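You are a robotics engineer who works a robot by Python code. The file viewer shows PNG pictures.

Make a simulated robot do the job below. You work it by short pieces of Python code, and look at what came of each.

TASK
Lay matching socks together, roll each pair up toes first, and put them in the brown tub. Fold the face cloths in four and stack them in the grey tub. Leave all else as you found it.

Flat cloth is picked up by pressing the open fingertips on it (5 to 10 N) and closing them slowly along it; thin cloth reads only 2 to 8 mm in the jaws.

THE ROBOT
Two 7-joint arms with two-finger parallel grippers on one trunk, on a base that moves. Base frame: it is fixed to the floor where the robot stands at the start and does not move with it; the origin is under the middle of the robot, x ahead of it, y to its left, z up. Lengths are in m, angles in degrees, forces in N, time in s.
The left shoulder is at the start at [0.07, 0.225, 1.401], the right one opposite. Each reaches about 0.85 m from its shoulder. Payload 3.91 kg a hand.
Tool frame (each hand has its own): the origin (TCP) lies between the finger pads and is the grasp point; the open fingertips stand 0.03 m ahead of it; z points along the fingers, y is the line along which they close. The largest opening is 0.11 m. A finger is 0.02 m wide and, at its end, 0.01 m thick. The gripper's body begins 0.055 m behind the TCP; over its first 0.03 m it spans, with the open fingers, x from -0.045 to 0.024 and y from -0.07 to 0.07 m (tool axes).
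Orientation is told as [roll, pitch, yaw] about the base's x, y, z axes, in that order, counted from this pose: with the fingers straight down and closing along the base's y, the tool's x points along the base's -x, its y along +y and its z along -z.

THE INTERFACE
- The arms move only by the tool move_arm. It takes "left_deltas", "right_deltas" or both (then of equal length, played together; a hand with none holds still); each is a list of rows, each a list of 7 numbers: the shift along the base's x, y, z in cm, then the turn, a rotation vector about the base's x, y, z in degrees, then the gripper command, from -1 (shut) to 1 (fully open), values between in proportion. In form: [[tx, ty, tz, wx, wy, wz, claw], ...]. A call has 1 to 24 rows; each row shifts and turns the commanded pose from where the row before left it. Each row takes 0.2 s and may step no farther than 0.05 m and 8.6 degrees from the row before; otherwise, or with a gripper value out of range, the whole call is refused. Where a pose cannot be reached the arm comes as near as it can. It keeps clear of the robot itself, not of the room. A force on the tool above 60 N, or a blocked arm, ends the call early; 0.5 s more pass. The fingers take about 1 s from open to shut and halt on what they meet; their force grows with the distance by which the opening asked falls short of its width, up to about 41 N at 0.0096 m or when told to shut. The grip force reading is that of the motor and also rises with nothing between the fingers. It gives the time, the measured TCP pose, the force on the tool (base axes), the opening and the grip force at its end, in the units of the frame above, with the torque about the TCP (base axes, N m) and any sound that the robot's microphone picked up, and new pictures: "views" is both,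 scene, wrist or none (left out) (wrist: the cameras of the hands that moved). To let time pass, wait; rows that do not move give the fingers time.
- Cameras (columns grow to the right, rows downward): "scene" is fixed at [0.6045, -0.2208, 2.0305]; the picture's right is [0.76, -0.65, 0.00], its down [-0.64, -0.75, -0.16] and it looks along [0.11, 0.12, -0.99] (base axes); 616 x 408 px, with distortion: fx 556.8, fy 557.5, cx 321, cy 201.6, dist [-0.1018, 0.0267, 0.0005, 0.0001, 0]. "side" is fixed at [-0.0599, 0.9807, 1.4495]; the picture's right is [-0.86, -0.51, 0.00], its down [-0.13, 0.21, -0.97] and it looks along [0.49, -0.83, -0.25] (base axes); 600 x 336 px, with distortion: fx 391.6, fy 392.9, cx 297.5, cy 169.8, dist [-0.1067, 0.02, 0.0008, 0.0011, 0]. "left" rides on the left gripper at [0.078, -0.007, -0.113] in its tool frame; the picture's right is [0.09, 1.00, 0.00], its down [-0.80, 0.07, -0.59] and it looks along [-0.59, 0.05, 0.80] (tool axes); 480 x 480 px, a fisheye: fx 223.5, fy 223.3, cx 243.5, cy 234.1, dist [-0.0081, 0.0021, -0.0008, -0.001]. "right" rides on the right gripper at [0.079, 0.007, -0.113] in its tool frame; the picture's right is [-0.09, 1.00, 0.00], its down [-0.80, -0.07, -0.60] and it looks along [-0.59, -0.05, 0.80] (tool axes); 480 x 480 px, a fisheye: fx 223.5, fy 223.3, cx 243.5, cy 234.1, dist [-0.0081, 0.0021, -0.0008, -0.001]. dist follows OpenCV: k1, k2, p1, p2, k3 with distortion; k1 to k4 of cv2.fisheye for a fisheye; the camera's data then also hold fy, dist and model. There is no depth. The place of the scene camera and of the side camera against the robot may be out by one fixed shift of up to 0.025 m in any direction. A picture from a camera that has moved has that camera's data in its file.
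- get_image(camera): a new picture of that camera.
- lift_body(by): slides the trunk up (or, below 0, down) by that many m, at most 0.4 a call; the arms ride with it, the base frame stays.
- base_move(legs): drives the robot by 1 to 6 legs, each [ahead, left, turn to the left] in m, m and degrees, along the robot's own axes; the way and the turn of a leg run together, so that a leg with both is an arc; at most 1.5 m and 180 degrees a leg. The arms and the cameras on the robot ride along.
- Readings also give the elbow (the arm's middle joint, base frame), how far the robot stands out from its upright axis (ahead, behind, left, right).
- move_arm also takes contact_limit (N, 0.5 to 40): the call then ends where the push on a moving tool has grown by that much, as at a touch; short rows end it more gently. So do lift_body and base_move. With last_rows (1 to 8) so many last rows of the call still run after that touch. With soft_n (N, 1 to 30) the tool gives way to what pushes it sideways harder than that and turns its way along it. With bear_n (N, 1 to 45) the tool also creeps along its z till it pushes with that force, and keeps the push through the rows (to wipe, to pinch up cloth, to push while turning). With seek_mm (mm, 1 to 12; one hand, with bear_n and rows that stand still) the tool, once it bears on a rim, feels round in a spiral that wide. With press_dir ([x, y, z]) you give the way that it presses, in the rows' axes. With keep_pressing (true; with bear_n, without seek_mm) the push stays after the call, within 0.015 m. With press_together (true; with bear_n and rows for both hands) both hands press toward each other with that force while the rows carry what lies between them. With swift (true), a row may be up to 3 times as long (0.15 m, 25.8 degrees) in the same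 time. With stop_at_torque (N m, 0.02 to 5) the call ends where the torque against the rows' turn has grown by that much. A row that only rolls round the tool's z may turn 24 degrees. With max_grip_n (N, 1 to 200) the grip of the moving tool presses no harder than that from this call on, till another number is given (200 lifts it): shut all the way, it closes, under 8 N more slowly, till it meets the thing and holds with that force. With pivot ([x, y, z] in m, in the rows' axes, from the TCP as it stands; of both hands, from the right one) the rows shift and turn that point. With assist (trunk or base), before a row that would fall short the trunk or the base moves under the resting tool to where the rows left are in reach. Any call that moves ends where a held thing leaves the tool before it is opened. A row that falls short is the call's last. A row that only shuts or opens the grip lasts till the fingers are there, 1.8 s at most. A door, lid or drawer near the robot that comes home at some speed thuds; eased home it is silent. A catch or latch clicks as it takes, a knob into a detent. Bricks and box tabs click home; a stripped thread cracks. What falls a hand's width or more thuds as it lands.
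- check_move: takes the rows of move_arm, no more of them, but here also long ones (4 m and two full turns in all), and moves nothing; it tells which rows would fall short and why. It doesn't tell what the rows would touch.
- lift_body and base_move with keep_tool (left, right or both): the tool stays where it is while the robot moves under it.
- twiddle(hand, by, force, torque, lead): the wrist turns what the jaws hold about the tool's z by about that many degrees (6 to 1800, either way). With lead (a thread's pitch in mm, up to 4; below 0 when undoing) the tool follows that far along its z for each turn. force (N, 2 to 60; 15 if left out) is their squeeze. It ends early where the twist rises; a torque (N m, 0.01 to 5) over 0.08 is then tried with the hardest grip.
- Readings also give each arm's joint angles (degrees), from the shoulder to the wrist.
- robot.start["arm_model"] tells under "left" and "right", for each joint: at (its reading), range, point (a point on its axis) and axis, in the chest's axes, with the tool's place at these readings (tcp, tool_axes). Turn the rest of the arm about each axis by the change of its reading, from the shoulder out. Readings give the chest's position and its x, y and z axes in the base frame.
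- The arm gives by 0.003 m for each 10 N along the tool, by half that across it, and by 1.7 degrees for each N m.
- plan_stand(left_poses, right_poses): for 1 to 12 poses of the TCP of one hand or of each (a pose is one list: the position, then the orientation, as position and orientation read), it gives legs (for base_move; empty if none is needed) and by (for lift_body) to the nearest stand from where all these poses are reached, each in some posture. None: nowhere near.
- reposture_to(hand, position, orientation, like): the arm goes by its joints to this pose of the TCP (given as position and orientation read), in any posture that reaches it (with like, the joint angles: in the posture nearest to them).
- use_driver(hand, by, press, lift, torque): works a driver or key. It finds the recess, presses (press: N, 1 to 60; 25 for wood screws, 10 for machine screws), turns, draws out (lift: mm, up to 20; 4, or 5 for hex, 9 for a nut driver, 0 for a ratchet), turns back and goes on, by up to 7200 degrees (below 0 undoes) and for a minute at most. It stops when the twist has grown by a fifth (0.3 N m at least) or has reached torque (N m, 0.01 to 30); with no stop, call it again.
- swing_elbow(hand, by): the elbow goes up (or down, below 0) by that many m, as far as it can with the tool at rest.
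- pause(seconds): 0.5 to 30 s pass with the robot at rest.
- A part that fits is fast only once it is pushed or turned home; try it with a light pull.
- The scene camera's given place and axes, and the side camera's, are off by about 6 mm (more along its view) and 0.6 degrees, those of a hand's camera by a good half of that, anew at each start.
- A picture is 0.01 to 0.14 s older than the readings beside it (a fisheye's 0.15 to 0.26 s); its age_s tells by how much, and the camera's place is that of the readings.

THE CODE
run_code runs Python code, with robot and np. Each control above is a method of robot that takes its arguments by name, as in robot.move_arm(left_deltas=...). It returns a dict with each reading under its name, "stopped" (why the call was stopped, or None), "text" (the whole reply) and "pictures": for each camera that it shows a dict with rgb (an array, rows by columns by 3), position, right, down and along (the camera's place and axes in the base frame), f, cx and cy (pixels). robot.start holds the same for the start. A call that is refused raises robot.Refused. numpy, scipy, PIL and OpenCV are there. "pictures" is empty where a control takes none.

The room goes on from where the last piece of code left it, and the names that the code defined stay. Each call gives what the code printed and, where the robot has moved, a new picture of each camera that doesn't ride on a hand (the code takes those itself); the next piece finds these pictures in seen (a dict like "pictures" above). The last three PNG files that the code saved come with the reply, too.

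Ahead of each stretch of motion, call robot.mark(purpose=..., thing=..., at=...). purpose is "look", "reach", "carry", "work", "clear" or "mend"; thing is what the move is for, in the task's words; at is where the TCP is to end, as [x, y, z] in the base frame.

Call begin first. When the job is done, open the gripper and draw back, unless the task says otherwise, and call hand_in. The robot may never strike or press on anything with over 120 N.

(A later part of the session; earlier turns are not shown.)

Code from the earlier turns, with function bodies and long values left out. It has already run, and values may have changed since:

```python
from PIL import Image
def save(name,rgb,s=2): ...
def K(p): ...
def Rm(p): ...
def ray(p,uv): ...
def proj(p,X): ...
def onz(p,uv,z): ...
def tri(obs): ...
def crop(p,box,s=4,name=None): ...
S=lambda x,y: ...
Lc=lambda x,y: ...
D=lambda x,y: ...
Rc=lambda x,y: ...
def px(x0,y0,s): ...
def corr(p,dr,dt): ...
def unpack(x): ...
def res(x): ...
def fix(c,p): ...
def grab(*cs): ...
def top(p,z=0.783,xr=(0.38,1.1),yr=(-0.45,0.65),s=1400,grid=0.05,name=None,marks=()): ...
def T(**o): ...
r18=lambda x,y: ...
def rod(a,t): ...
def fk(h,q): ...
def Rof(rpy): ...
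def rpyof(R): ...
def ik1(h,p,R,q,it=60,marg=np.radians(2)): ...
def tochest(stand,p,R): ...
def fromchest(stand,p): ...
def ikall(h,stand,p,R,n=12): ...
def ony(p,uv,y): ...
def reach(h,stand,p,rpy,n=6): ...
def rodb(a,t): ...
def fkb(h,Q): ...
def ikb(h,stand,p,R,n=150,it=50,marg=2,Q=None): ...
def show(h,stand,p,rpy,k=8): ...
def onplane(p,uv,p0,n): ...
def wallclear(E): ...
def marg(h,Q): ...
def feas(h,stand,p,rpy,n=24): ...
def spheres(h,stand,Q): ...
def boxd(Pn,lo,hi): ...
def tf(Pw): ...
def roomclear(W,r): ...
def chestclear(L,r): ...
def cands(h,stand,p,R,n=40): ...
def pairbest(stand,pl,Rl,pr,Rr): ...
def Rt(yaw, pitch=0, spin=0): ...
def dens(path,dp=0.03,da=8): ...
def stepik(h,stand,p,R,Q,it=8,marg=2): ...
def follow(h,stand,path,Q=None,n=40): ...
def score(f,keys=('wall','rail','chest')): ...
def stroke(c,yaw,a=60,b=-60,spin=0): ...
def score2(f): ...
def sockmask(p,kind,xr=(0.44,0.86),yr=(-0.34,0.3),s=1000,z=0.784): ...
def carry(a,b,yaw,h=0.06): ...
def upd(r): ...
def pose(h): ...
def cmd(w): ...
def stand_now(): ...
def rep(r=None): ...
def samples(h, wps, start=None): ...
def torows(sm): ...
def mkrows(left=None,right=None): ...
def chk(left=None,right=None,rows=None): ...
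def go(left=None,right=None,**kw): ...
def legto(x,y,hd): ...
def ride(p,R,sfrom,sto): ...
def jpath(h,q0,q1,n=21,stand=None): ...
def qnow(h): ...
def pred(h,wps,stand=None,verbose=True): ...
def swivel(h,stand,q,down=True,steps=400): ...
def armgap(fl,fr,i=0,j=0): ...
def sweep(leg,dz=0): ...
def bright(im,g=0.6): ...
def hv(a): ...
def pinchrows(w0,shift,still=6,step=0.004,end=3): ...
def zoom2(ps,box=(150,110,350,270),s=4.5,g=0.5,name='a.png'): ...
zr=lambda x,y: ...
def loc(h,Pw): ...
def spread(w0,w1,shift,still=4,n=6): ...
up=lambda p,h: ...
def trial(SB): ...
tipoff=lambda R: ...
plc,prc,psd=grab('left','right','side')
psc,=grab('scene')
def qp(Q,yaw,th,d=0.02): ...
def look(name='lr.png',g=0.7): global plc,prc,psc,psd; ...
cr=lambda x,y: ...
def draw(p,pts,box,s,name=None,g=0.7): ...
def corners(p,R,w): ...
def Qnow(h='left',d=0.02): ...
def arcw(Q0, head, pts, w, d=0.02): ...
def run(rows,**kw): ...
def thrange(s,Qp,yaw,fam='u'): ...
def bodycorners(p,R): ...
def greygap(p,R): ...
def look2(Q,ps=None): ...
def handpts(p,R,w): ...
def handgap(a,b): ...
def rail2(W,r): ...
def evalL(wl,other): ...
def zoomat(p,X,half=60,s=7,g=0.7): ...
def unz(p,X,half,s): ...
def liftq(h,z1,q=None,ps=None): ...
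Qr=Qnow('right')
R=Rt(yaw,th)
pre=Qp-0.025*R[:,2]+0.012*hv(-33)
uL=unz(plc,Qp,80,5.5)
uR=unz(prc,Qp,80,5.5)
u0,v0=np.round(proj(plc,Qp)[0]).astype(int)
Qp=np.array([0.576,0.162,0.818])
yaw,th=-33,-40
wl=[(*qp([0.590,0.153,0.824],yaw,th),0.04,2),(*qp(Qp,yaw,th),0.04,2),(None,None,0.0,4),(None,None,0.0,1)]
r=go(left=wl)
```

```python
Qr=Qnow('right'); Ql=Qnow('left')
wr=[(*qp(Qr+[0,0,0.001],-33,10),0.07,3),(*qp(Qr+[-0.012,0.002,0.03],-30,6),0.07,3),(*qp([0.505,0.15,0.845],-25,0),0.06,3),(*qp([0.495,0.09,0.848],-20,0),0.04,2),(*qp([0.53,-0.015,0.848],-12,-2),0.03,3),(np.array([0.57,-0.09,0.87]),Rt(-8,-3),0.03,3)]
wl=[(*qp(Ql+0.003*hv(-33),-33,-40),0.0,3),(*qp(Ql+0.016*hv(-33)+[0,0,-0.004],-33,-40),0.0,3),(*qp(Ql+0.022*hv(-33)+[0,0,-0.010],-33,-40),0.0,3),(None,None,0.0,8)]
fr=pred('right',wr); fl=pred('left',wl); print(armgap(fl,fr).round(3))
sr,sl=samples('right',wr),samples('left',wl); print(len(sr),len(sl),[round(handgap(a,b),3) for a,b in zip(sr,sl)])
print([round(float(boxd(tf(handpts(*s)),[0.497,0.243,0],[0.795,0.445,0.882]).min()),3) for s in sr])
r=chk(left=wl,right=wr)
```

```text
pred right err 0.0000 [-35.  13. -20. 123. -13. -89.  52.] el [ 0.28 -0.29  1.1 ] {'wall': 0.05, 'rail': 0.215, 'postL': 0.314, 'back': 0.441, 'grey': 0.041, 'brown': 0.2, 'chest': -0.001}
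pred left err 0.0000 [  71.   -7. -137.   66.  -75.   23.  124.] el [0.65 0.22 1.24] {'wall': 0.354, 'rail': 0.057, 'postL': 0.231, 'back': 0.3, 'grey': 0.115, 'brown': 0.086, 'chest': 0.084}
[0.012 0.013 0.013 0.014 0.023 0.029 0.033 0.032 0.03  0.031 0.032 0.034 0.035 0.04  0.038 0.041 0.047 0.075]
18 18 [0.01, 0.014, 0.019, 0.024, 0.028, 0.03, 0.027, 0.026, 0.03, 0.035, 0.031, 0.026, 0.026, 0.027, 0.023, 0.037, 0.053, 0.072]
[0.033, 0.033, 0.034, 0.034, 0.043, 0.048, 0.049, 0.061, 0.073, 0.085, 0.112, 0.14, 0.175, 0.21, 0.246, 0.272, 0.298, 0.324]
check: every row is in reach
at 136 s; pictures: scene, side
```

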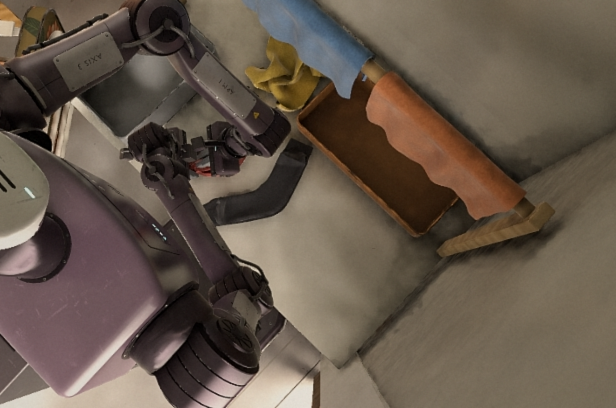

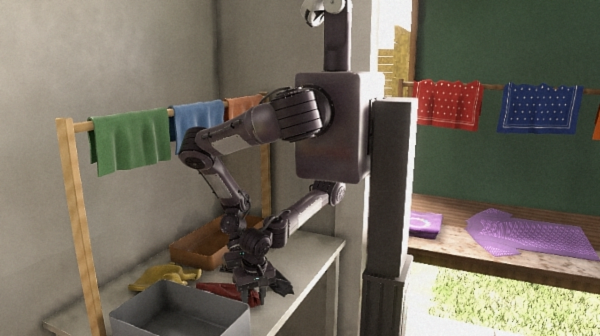

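```python
wr=[(*qp(Qr+[0,0,0.001],-33,10),0.07,3),(*qp(Qr+[-0.012,0.002,0.03],-30,6),0.07,3),(*qp([0.505,0.15,0.845],-25,0),0.06,3),(*qp([0.495,0.09,0.848],-20,0),0.04,2),(*qp([0.535,-0.01,0.848],-12,-3),0.03,3),(np.array([0.585,-0.055,0.87]),Rt(-8,-4),0.03,3)]
fr=pred('right',wr); 
print([round(float(roomclear(W_,fr['r'])['wall'][0]),3) for W_ in fr['W']])
r=chk(left=wl,right=wr)
```

```text
pred right err 0.0000 [-28.  10. -25. 119. -13. -93.  55.] el [ 0.31 -0.27  1.08] {'wall': 0.057, 'rail': 0.196, 'postL': 0.314, 'back': 0.429, 'grey': 0.041, 'brown': 0.182, 'chest': -0.001}
[0.145, 0.145, 0.145, 0.145, 0.143, 0.142, 0.142, 0.137, 0.132, 0.128, 0.119, 0.105, 0.091, 0.077, 0.067, 0.06, 0.057, 0.059, 0.064, 0.074, 0.089, 0.1, 0.11]
check: every row is in reach
at 136 s; pictures: scene, side
```

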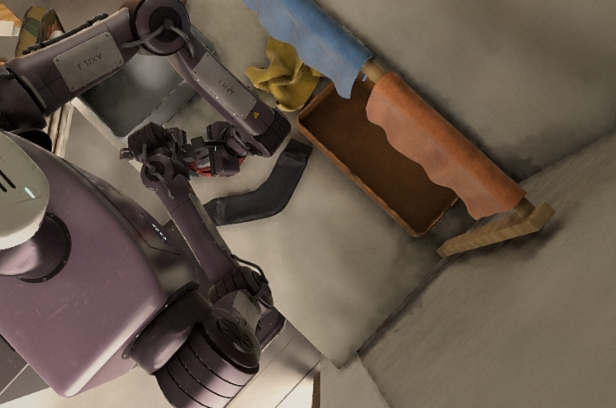

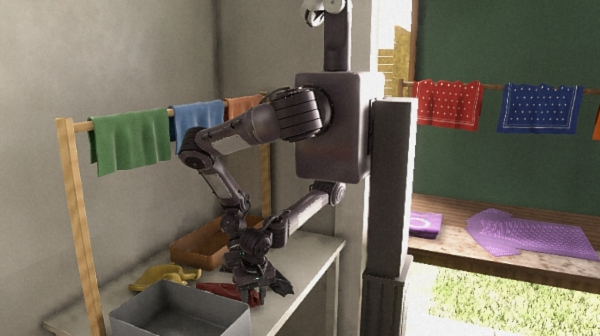

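```python
robot.mark(purpose='work',thing='red socks: lay the toe fold flat',at=list(wl[2][0]))
r=go(left=wl,right=wr); look()
Q0=np.array([0.57,0.165,0.795])
Image.fromarray(np.hstack([zoomat(plc,Q0,80,5.5,0.55),zoomat(psd,Q0,40,11,0.55)])).save('a.png')
```

```text
text: ["left joints allow a turn about the tool's z of: [300.0, -50.0]", "right joints allow a turn about the tool's z of: [170.0, -60.0]", 'stops so far: 1, the hardest at 101 N']
  left [0.6041, 0.1436, 0.8228] [0.2, 40.1, -32.7] F [-2.4, -1.4, 2.8] w 0.0037 g 40.1 q [71.3, -5.7, -136.2, 67.5, -74.9, 22.4, 124.7] el [0.652, 0.222, 1.242]
  right [0.5846, -0.0548, 0.8703] [-0.2, 3.9, -7.7] F [-0.1, 0.6, -0.5] w 0.0299 g 0.1 q [-27.5, 10.4, -25.6, 119.0, -15.7, -92.9, 57.7] el [0.311, -0.274, 1.08]
  t 140.5 stand (0.3295, 0.0007, 7.1, 1.3512)
at 140 s; pictures: scene, side, lr.png, a.png
```

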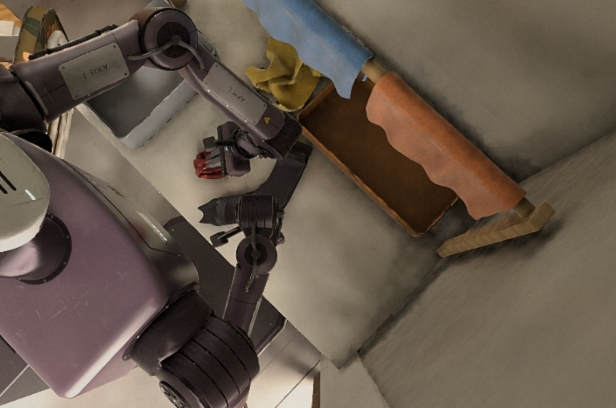

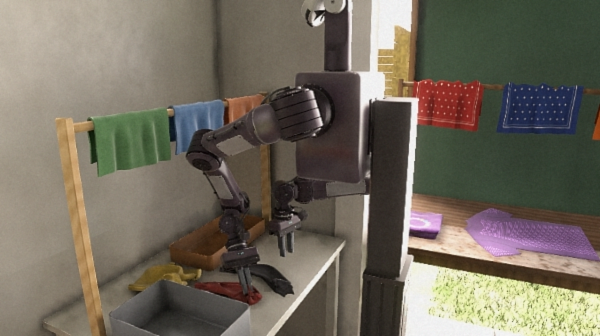

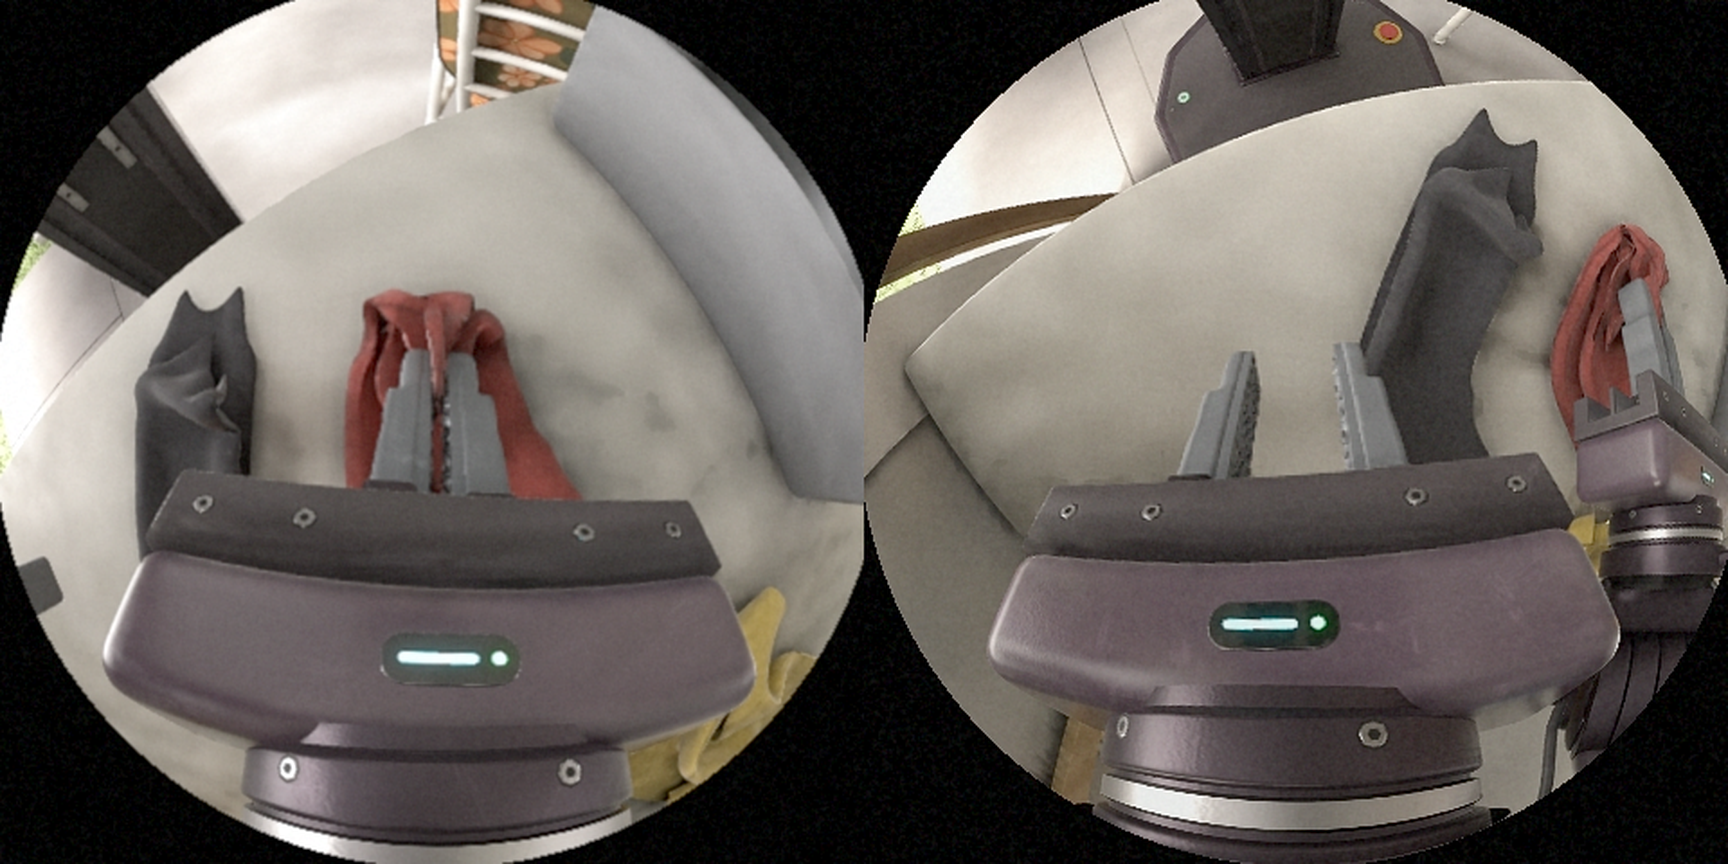

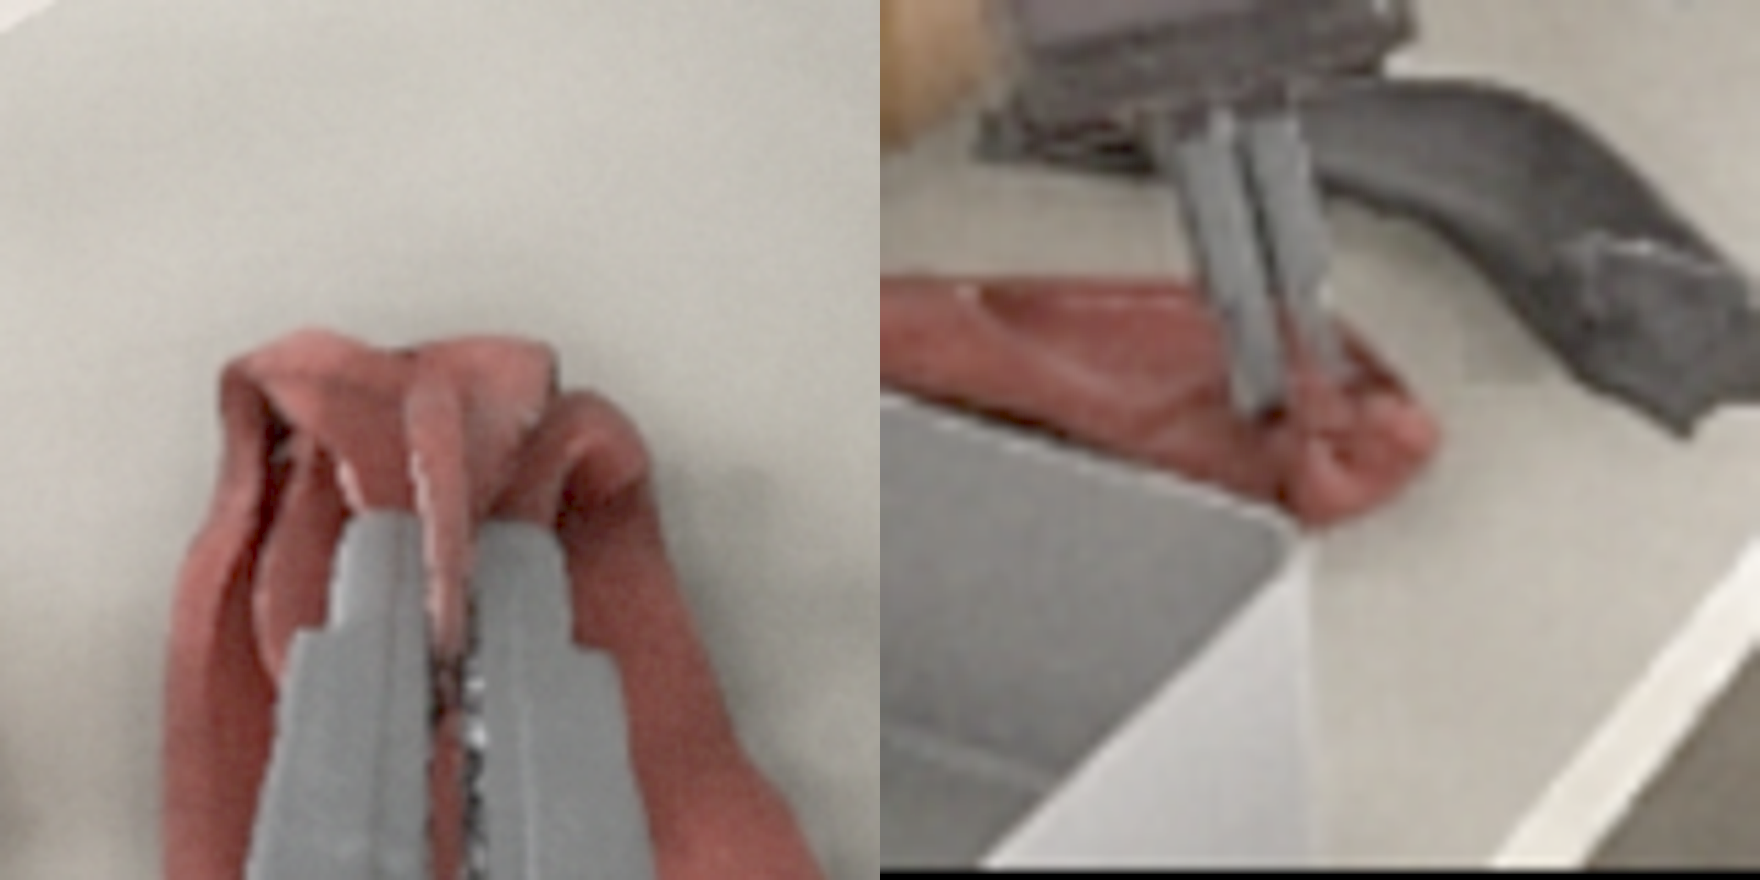

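```python
uL=unz(plc,Q0,80,5.5)
for nm,uv in (('crest R corner',(222,385)),('crest R hump',(320,330)),('crest mid',(480,338)),('crest step',(555,355)),('crest L hump',(600,395)),('crest L corner',(648,470))):
    print(nm,[onz(plc,uL(*uv),z)[0].round(3) for z in (0.79,0.80)])
print('Q',Qnow('left'))
Image.fromarray(np.hstack([zoomat(prc,Q0+0.02*hv(-33),60,7,0.55),zoomat(psc,Q0,42,10,0.55)])).save('a.png')
```

```text
crest R corner [array([0.546, 0.142, 0.79 ]), array([0.549, 0.141, 0.8  ])]
crest R hump [array([0.545, 0.158, 0.79 ]), array([0.549, 0.157, 0.8  ])]
crest mid [array([0.557, 0.179, 0.79 ]), array([0.56 , 0.176, 0.8  ])]
crest step [array([0.564, 0.187, 0.79 ]), array([0.567, 0.184, 0.8  ])]
crest L hump [array([0.573, 0.19 , 0.79 ]), array([0.575, 0.186, 0.8  ])]
crest L corner [array([0.586, 0.19 , 0.79 ]), array([0.587, 0.187, 0.8  ])]
Q [0.5933 0.1506 0.8075]
at 140 s; pictures: a.png
```

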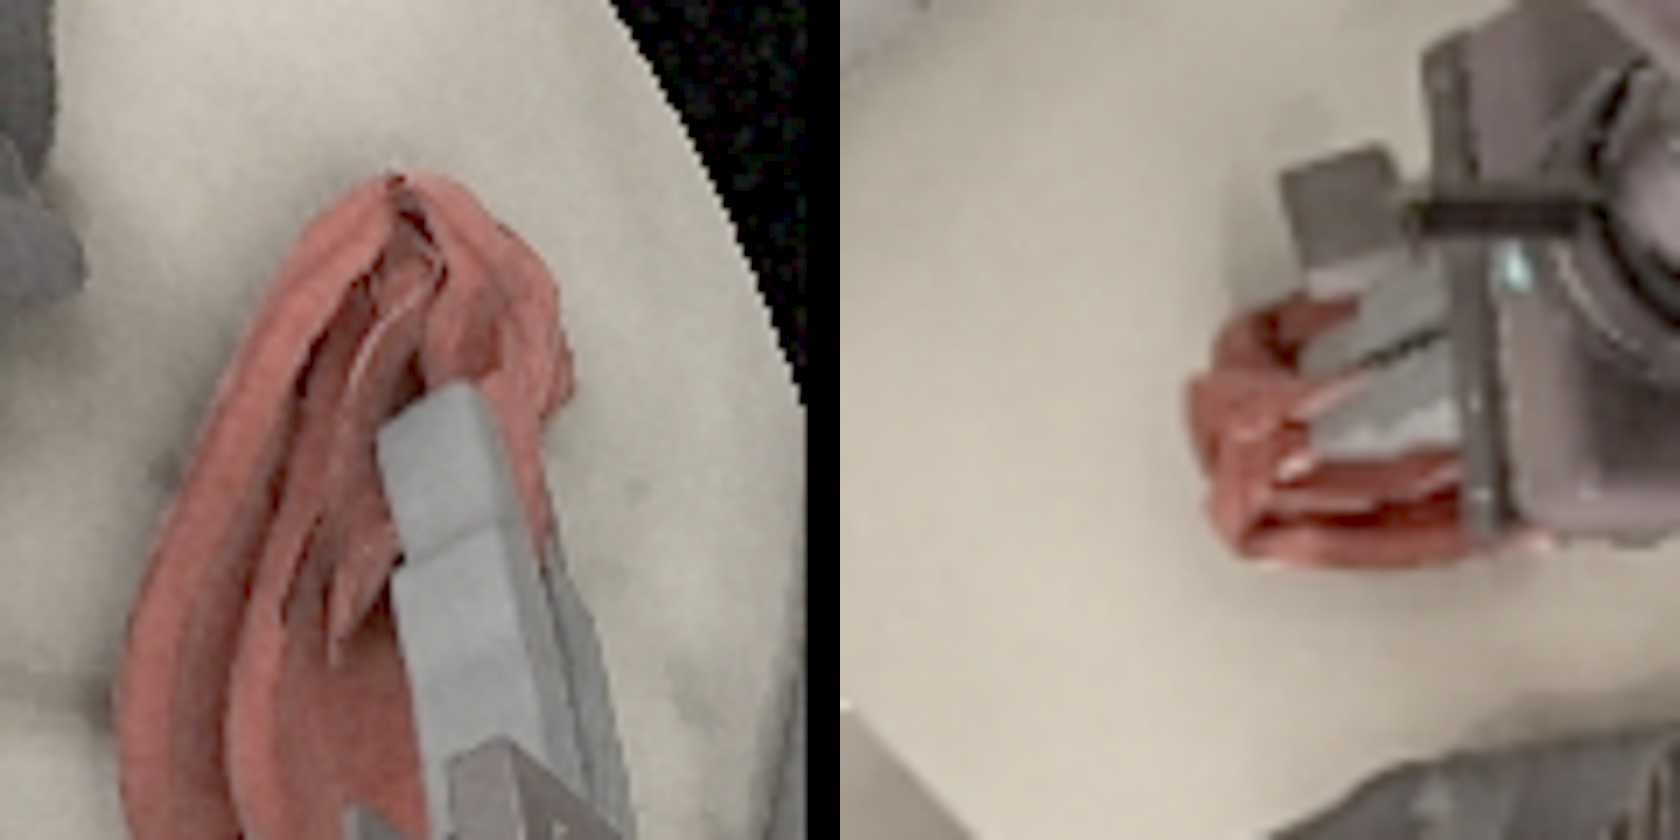

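```python
Ql=Qnow('left')
wl=[(*qp(Ql+[0,0,-0.001],-33,-40),0.04,3),(*qp(Ql+[0.008,-0.005,0.028],-33,-34),0.05,3),(*qp([0.575,0.16,0.85],-33,5),0.07,5),(*qp([0.532,0.187,0.828],-34,45),0.085,5)]
fl=evalL(wl,(*pose('right'),0.03)); r=chk(left=wl)
print(np.degrees(fl['Q'][::3,0]).round())
```

```text
pred left err 0.0000 [  45.   59. -145.  115.   52.  -19.   43.] el [0.44 0.5  1.22] {'wall': 0.354, 'rail': 0.046, 'postL': 0.12, 'back': 0.3, 'grey': 0.006, 'brown': 0.086, 'chest': 0.084}
 hand [0.039, 0.039, 0.039, 0.04, 0.034, 0.029, 0.023, 0.029, 0.036, 0.045, 0.054, 0.063, 0.078, 0.096, 0.116, 0.137, 0.159] 
 grey [0.122, 0.122, 0.122, 0.122, 0.123, 0.124, 0.126, 0.118, 0.109, 0.1, 0.092, 0.083, 0.067, 0.046, 0.033, 0.021, 0.004] 
 rail [0.071, 0.071, 0.071, 0.071, 0.065, 0.061, 0.056, 0.055, 0.057, 0.063, 0.072, 0.085, 0.094, 0.105, 0.134, 0.165, 0.191, 0.21, 0.224, 0.234, 0.241, 0.247]
check: every row is in reach
[[  71.   -7. -137.   66.  -75.   23.  124.]
 [  71.   -7. -137.   66.  -75.   23.  124.]
 [  77.   -0. -132.   79.  -73.   17.  130.]
 [  83.   18. -132.  109.  -57.  -12.  138.]
 [  83.   33. -141.  123.  -34.  -37.  124.]
 [  72.   51. -145.  126.   -0.  -45.   84.]
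 [  57.   59. -145.  123.   33.  -35.   52.]
 [  45.   59. -145.  115.   52.  -19.   43.]]
at 140 s; pictures: scene, side
```

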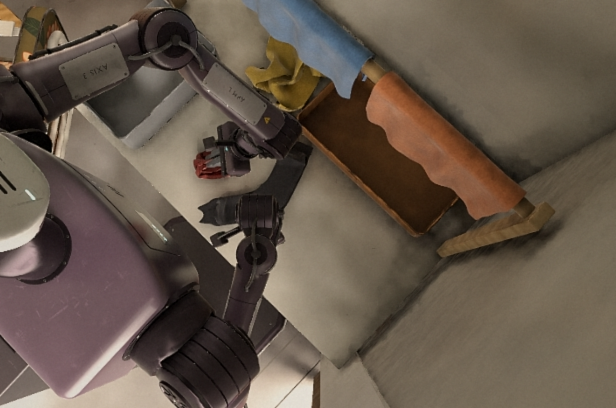

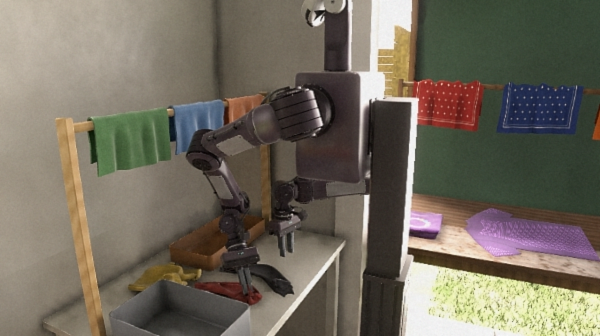

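```python
wl=[(*qp(Ql+[0,0,-0.001],-33,-40),0.04,3),(*qp(Ql+[0.008,-0.003,0.028],-31,-34),0.05,3),(*qp([0.58,0.162,0.848],-26,5),0.07,5),(*qp([0.545,0.170,0.832],-22,45),0.085,5)]
fl=evalL(wl,(*pose('right'),0.03)); r=chk(left=wl); assert 'every row' in r['text']
assert min(boxd(tf(handpts(*s)),[0.497,0.243,0],[0.795,0.445,0.882]).min() for s in samples('left',wl))>0.02
robot.mark(purpose='reach',thing='red socks: the folded toe end, for the next turn',at=list(wl[-1][0]))
r=go(left=wl); look()
Image.fromarray(np.hstack([zoomat(plc,Q0,80,5.5,0.55),zoomat(prc,Q0+0.03*hv(-20),80,5.5,0.55)])).save('a.png')
top(psc,0.79,(0.5,0.85),(0.03,0.3),3000,0.05,'b.png');
```

```text
pred left err 0.0000 [  41.   49. -145.  115.   66.  -33.   45.] el [0.47 0.47 1.19] {'wall': 0.354, 'rail': 0.045, 'postL': 0.12, 'back': 0.3, 'grey': 0.03, 'brown': 0.086, 'chest': 0.084}
 hand [0.039, 0.039, 0.039, 0.04, 0.035, 0.032, 0.029, 0.033, 0.041, 0.051, 0.059, 0.066, 0.071, 0.08, 0.092, 0.106, 0.122] 
 grey [0.122, 0.122, 0.122, 0.122, 0.121, 0.121, 0.122, 0.114, 0.105, 0.096, 0.088, 0.079, 0.069, 0.059, 0.05, 0.04, 0.029] 
 rail [0.071, 0.071, 0.071, 0.071, 0.065, 0.059, 0.054, 0.056, 0.059, 0.065, 0.074, 0.087, 0.094, 0.102, 0.115, 0.143, 0.17, 0.19, 0.203, 0.213, 0.221, 0.228]
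check: every row is in reach
  text: ["left joints allow a turn about the tool's z of: [210.0, -140.0]", 'stops so far: 1, the hardest at 101 N']
  left [0.5317, 0.1748, 0.8462] [0.6, -45.1, -22.6] F [0.1, -1.6, 1.8] w 0.0847 g 0.1 q [33.7, 54.2, -135.0, 115.4, 61.6, -29.7, 40.5] el [0.435, 0.477, 1.188]
  right [0.5846, -0.0534, 0.8699] [-0.2, 3.8, -7.7] F [-0.3, -0.2, -0.7] w 0.0299 g 0.2 q [-27.3, 10.1, -25.5, 118.8, -15.8, -93.0, 57.6] el [0.312, -0.273, 1.079]
  t 145.0 stand (0.3295, 0.0007, 7.1, 1.3507)
at 145 s; pictures: scene, side, lr.png, a.png, b.png
```

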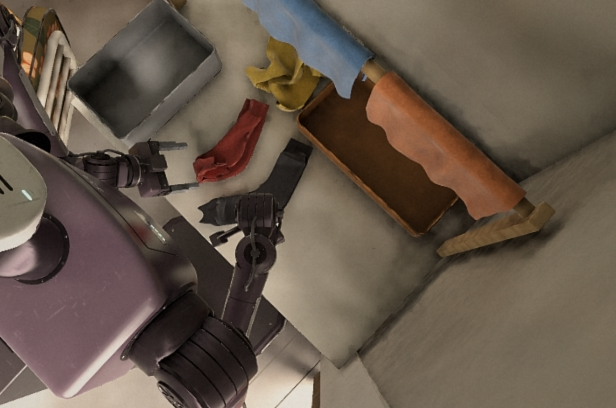

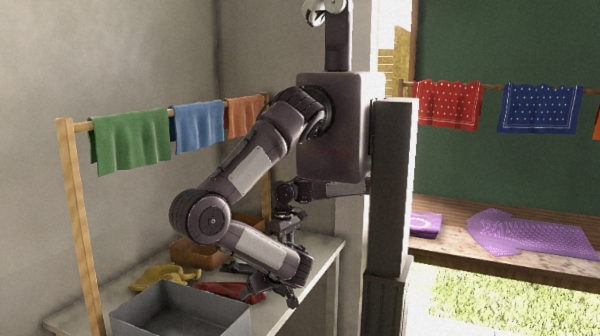

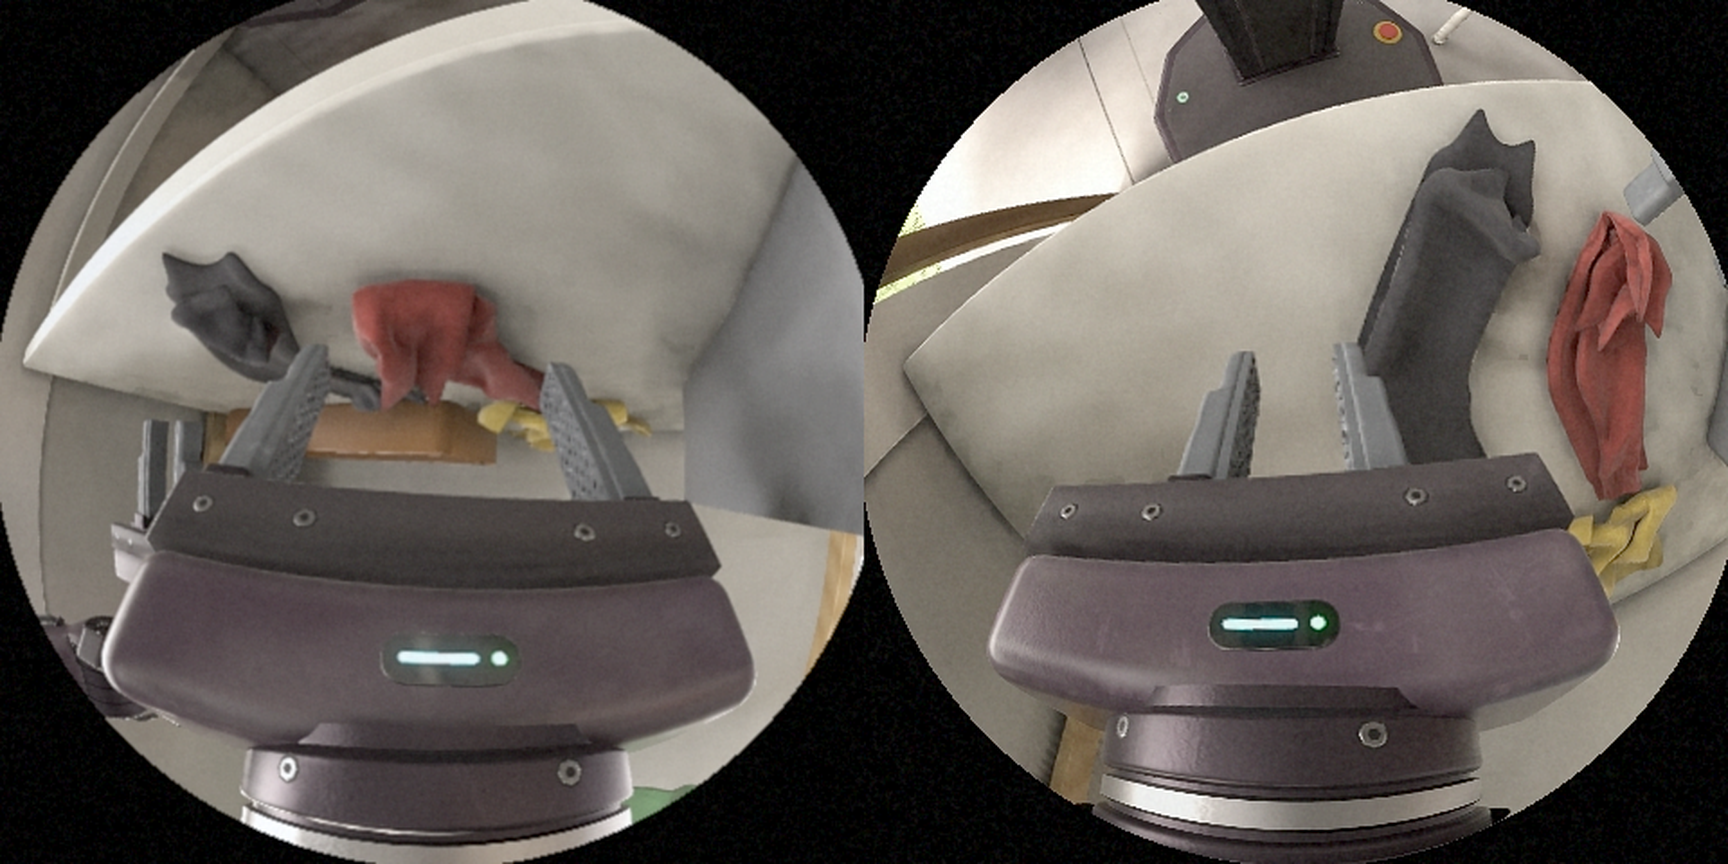

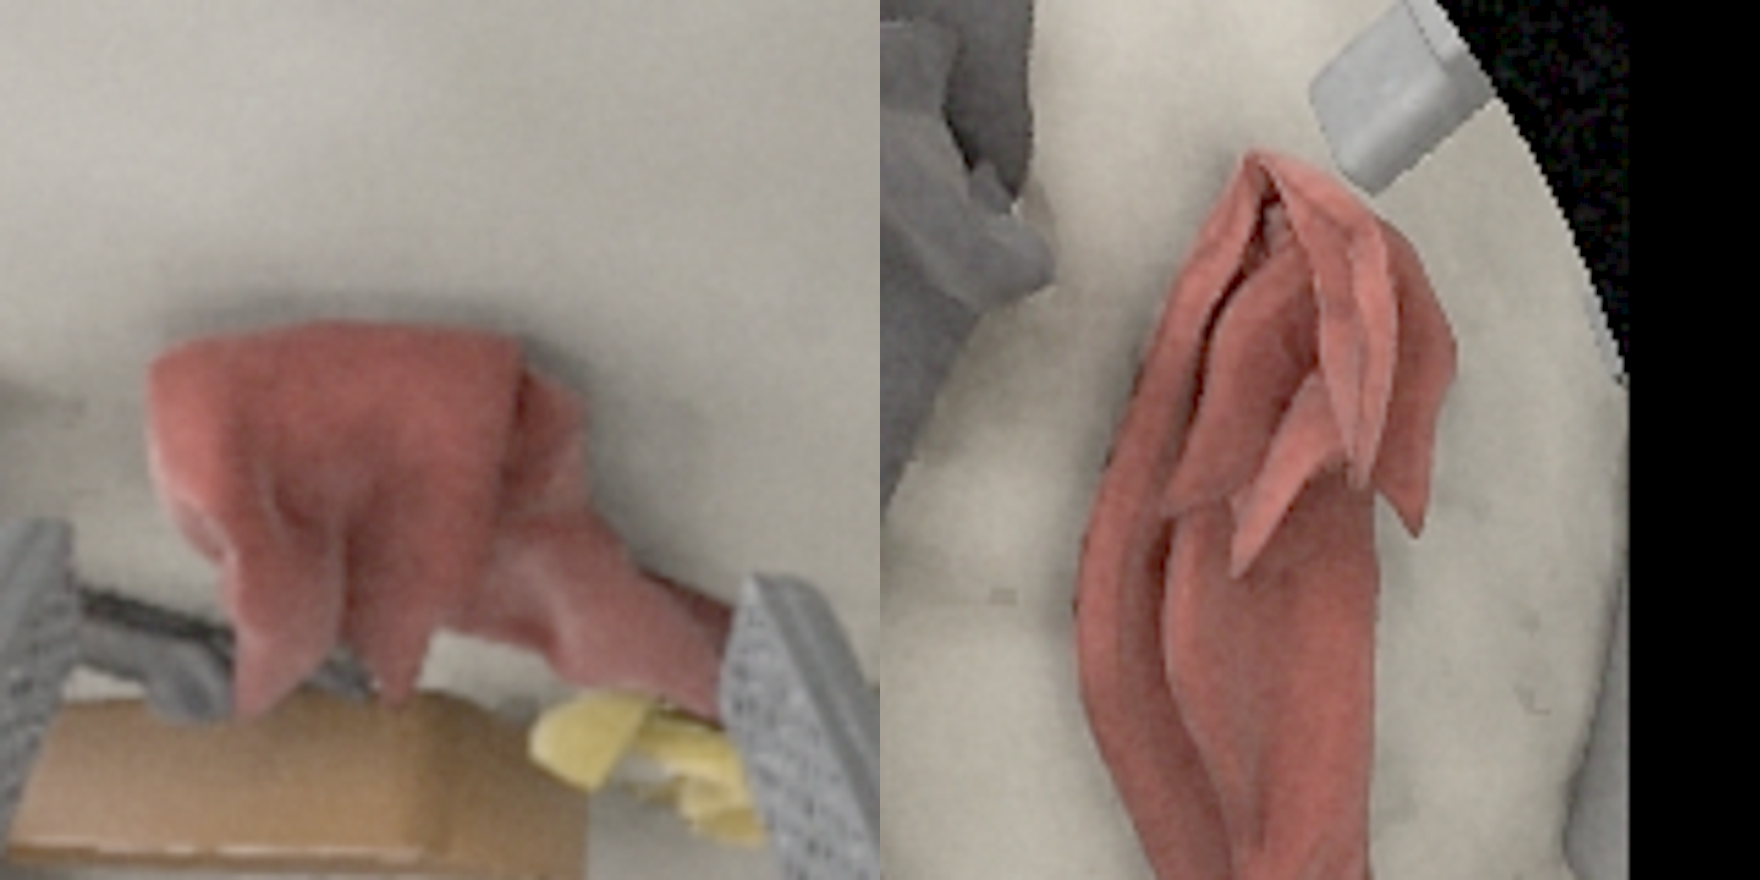

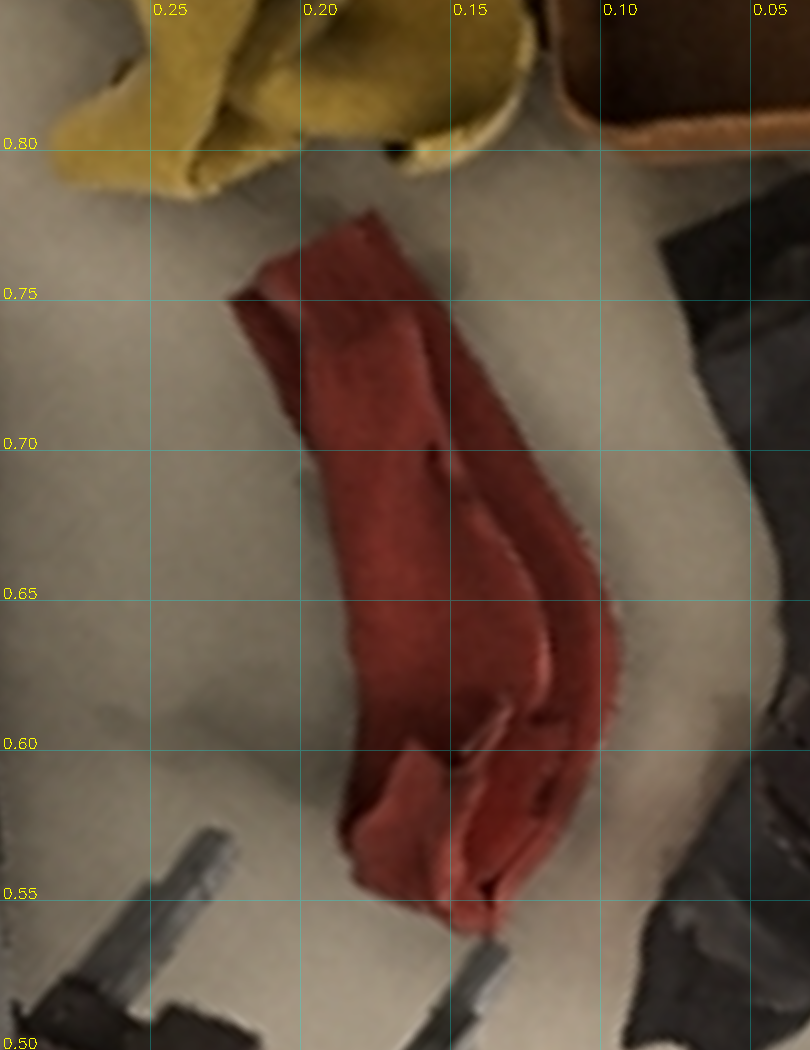

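```python
uL=unz(plc,Q0,80,5.5); uR=unz(prc,Q0+0.03*hv(-20),80,5.5)
print('horn R',tri([(plc,uL(245,720)),(prc,uR(1360-880,490))]))
print('horn L',tri([(plc,uL(397,705)),(prc,uR(1420-880,535))]))
print('crest R',tri([(plc,uL(152,365)),(prc,uR(1255-880,155))]))
for nm,uv in (('crest mid',(330,322)),('crest L',(520,340)),('inner L',(580,400))):
    print(nm,[onz(plc,uL(*uv),z)[0].round(3) for z in (0.783,0.79,0.80)])
```

```text
horn R (array([0.5905, 0.1261, 0.8342]), [array([0.5, 0.7]), array([-0.6, -0.5])])
horn L (array([0.6029, 0.1494, 0.8299]), [array([0.8, 1.2]), array([-1. , -0.8])])
crest R (array([0.5387, 0.1331, 0.7935]), [array([1.1, 1.1]), array([-0.8, -0.9])])
crest mid [array([0.55 , 0.154, 0.783]), array([0.538, 0.159, 0.79 ]), array([0.521, 0.167, 0.8  ])]
crest L [array([0.561, 0.179, 0.783]), array([0.548, 0.182, 0.79 ]), array([0.53 , 0.187, 0.8  ])]
inner L [array([0.582, 0.184, 0.783]), array([0.568, 0.187, 0.79 ]), array([0.547, 0.191, 0.8  ])]
at 145 s; pictures: none, as the robot has not moved
```

```python
Qg=np.array([0.566,0.154,0.7965])
def greymin(wl): return round(float(min(boxd(tf(handpts(*s)),[0.497,0.243,0],[0.795,0.445,0.882]).min() for s in samples('left',wl))),3)
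def lowest(wl,h='left'): 
    return [round(float(handpts(*s)[32*4+72:,2].min()),3) for s in samples(h,wl)]
win=[(*qp(Qg+[-0.012,0.005,0.012],-20,52),0.085,2),(*qp(Qg,-20,54),0.085,2)]
for endp,endyaw in((-52,12),(-48,12),(-45,8),(-50,0)):
    flip=[(*qp(Qg+[0.010,-0.003,0.028],-16,15),0.0,5),(*qp(Qg+[0.042,-0.007,0.046],-5,-22),0.0,5),(*qp(Qg+[0.078,-0.005,0.038],endyaw*0.6,endp+6),0.0,4),(*qp(Qg+[0.096,-0.001,0.018],endyaw,endp),0.0,3)]
    print(endp,endyaw); fl=pred('left',win+flip); print(greymin(win+flip),min(rail2(W_,fl['r']) for W_ in fl['W']).round(3)); chk(left=win+flip)
print(lowest(win))
```

```text
-52 12
pred left err 0.0135 [  67.   -5. -145.   38.  -70.   65.  135.] el [0.64 0.23 1.22] {'wall': 0.433, 'rail': 0.022, 'postL': 0.153, 'back': 0.188, 'grey': 0.031, 'brown': 0.023, 'chest': 0.076}
0.026 0.035
check: left hand would fall short: row 21 (row 21: joint 3 at its end (1 is at the shoulder); short by 0.011 m and 2.0 degrees; the last pose is in reach with the trunk moved by -0.05 m; with assist the robot looks for a place from which the rows are in reach)
-48 12
pred left err 0.0006 [  64.   -7. -145.   31.  -76.   63.  129.] el [0.64 0.22 1.21] {'wall': 0.435, 'rail': 0.02, 'postL': 0.153, 'back': 0.184, 'grey': 0.031, 'brown': 0.019, 'chest': 0.075}
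0.026 0.033
check: every row is in reach
-45 8
pred left err 0.0000 [  64.   -5. -135.   32.  -82.   50.  124.] el [0.64 0.22 1.21] {'wall': 0.431, 'rail': 0.02, 'postL': 0.153, 'back': 0.184, 'grey': 0.031, 'brown': 0.022, 'chest': 0.077}
0.026 0.033
check: every row is in reach
-50 0
pred left err 0.0219 [  66.   -9. -145.   36.  -77.   57.  123.] el [0.64 0.21 1.22] {'wall': 0.401, 'rail': 0.02, 'postL': 0.153, 'back': 0.196, 'grey': 0.031, 'brown': 0.025, 'chest': 0.065}
0.026 0.033
check: left hand would fall short: row 21 (row 21: joint 3, 5 at its end (1 is at the shoulder); short by 0.01 m and 2.0 degrees; the last pose is in reach with the trunk moved by -0.05 m; with assist the robot looks for a place from which the rows are in reach)
[0.846, 0.825, 0.804, 0.795, 0.787]
at 145 s; pictures: scene, side
```

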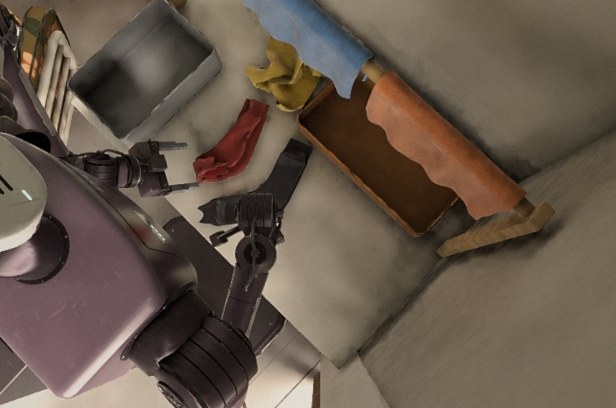

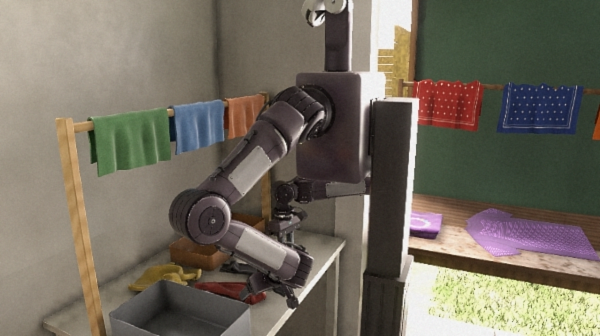

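```python
robot.mark(purpose='reach',thing='red socks: the folded toe end',at=list(win[-1][0]))
r=go(left=win+[(*qp(Qg+[0.0005,0,0],-20,54),0.05,1),(*qp(Qg+[0.001,0,0],-20,54),0.02,1)]); look()
Image.fromarray(np.hstack([zoomat(plc,Q0,80,5.5,0.55),zoomat(prc,Q0+0.03*hv(-20),80,5.5,0.55)])).save('a.png')
Image.fromarray(np.hstack([zoomat(psd,Q0,35,12,0.55),zoomat(psc,Q0+0.04*hv(-10),42,10,0.55)])).save('b.png')
```

```text
text: ["left joints allow a turn about the tool's z of: [220.0, -140.0]", 'stops so far: 1, the hardest at 101 N']
  left [0.5523, 0.1599, 0.8085] [0.2, -53.9, -20.0] F [0.7, -0.6, 2.6] w 0.0201 g 0.8 q [18.8, 47.9, -119.6, 100.6, 63.4, -20.1, 41.9] el [0.406, 0.449, 1.145]
  right [0.5846, -0.0534, 0.8699] [-0.2, 3.8, -7.7] F [-0.2, -0.8, -1.0] w 0.0299 g 0.0 q [-27.3, 10.1, -25.4, 118.9, -15.8, -93.1, 57.5] el [0.312, -0.273, 1.078]
  t 148.9 stand (0.3295, 0.0007, 7.1, 1.3502)
at 149 s; pictures: scene, side, lr.png, a.png, b.png
```

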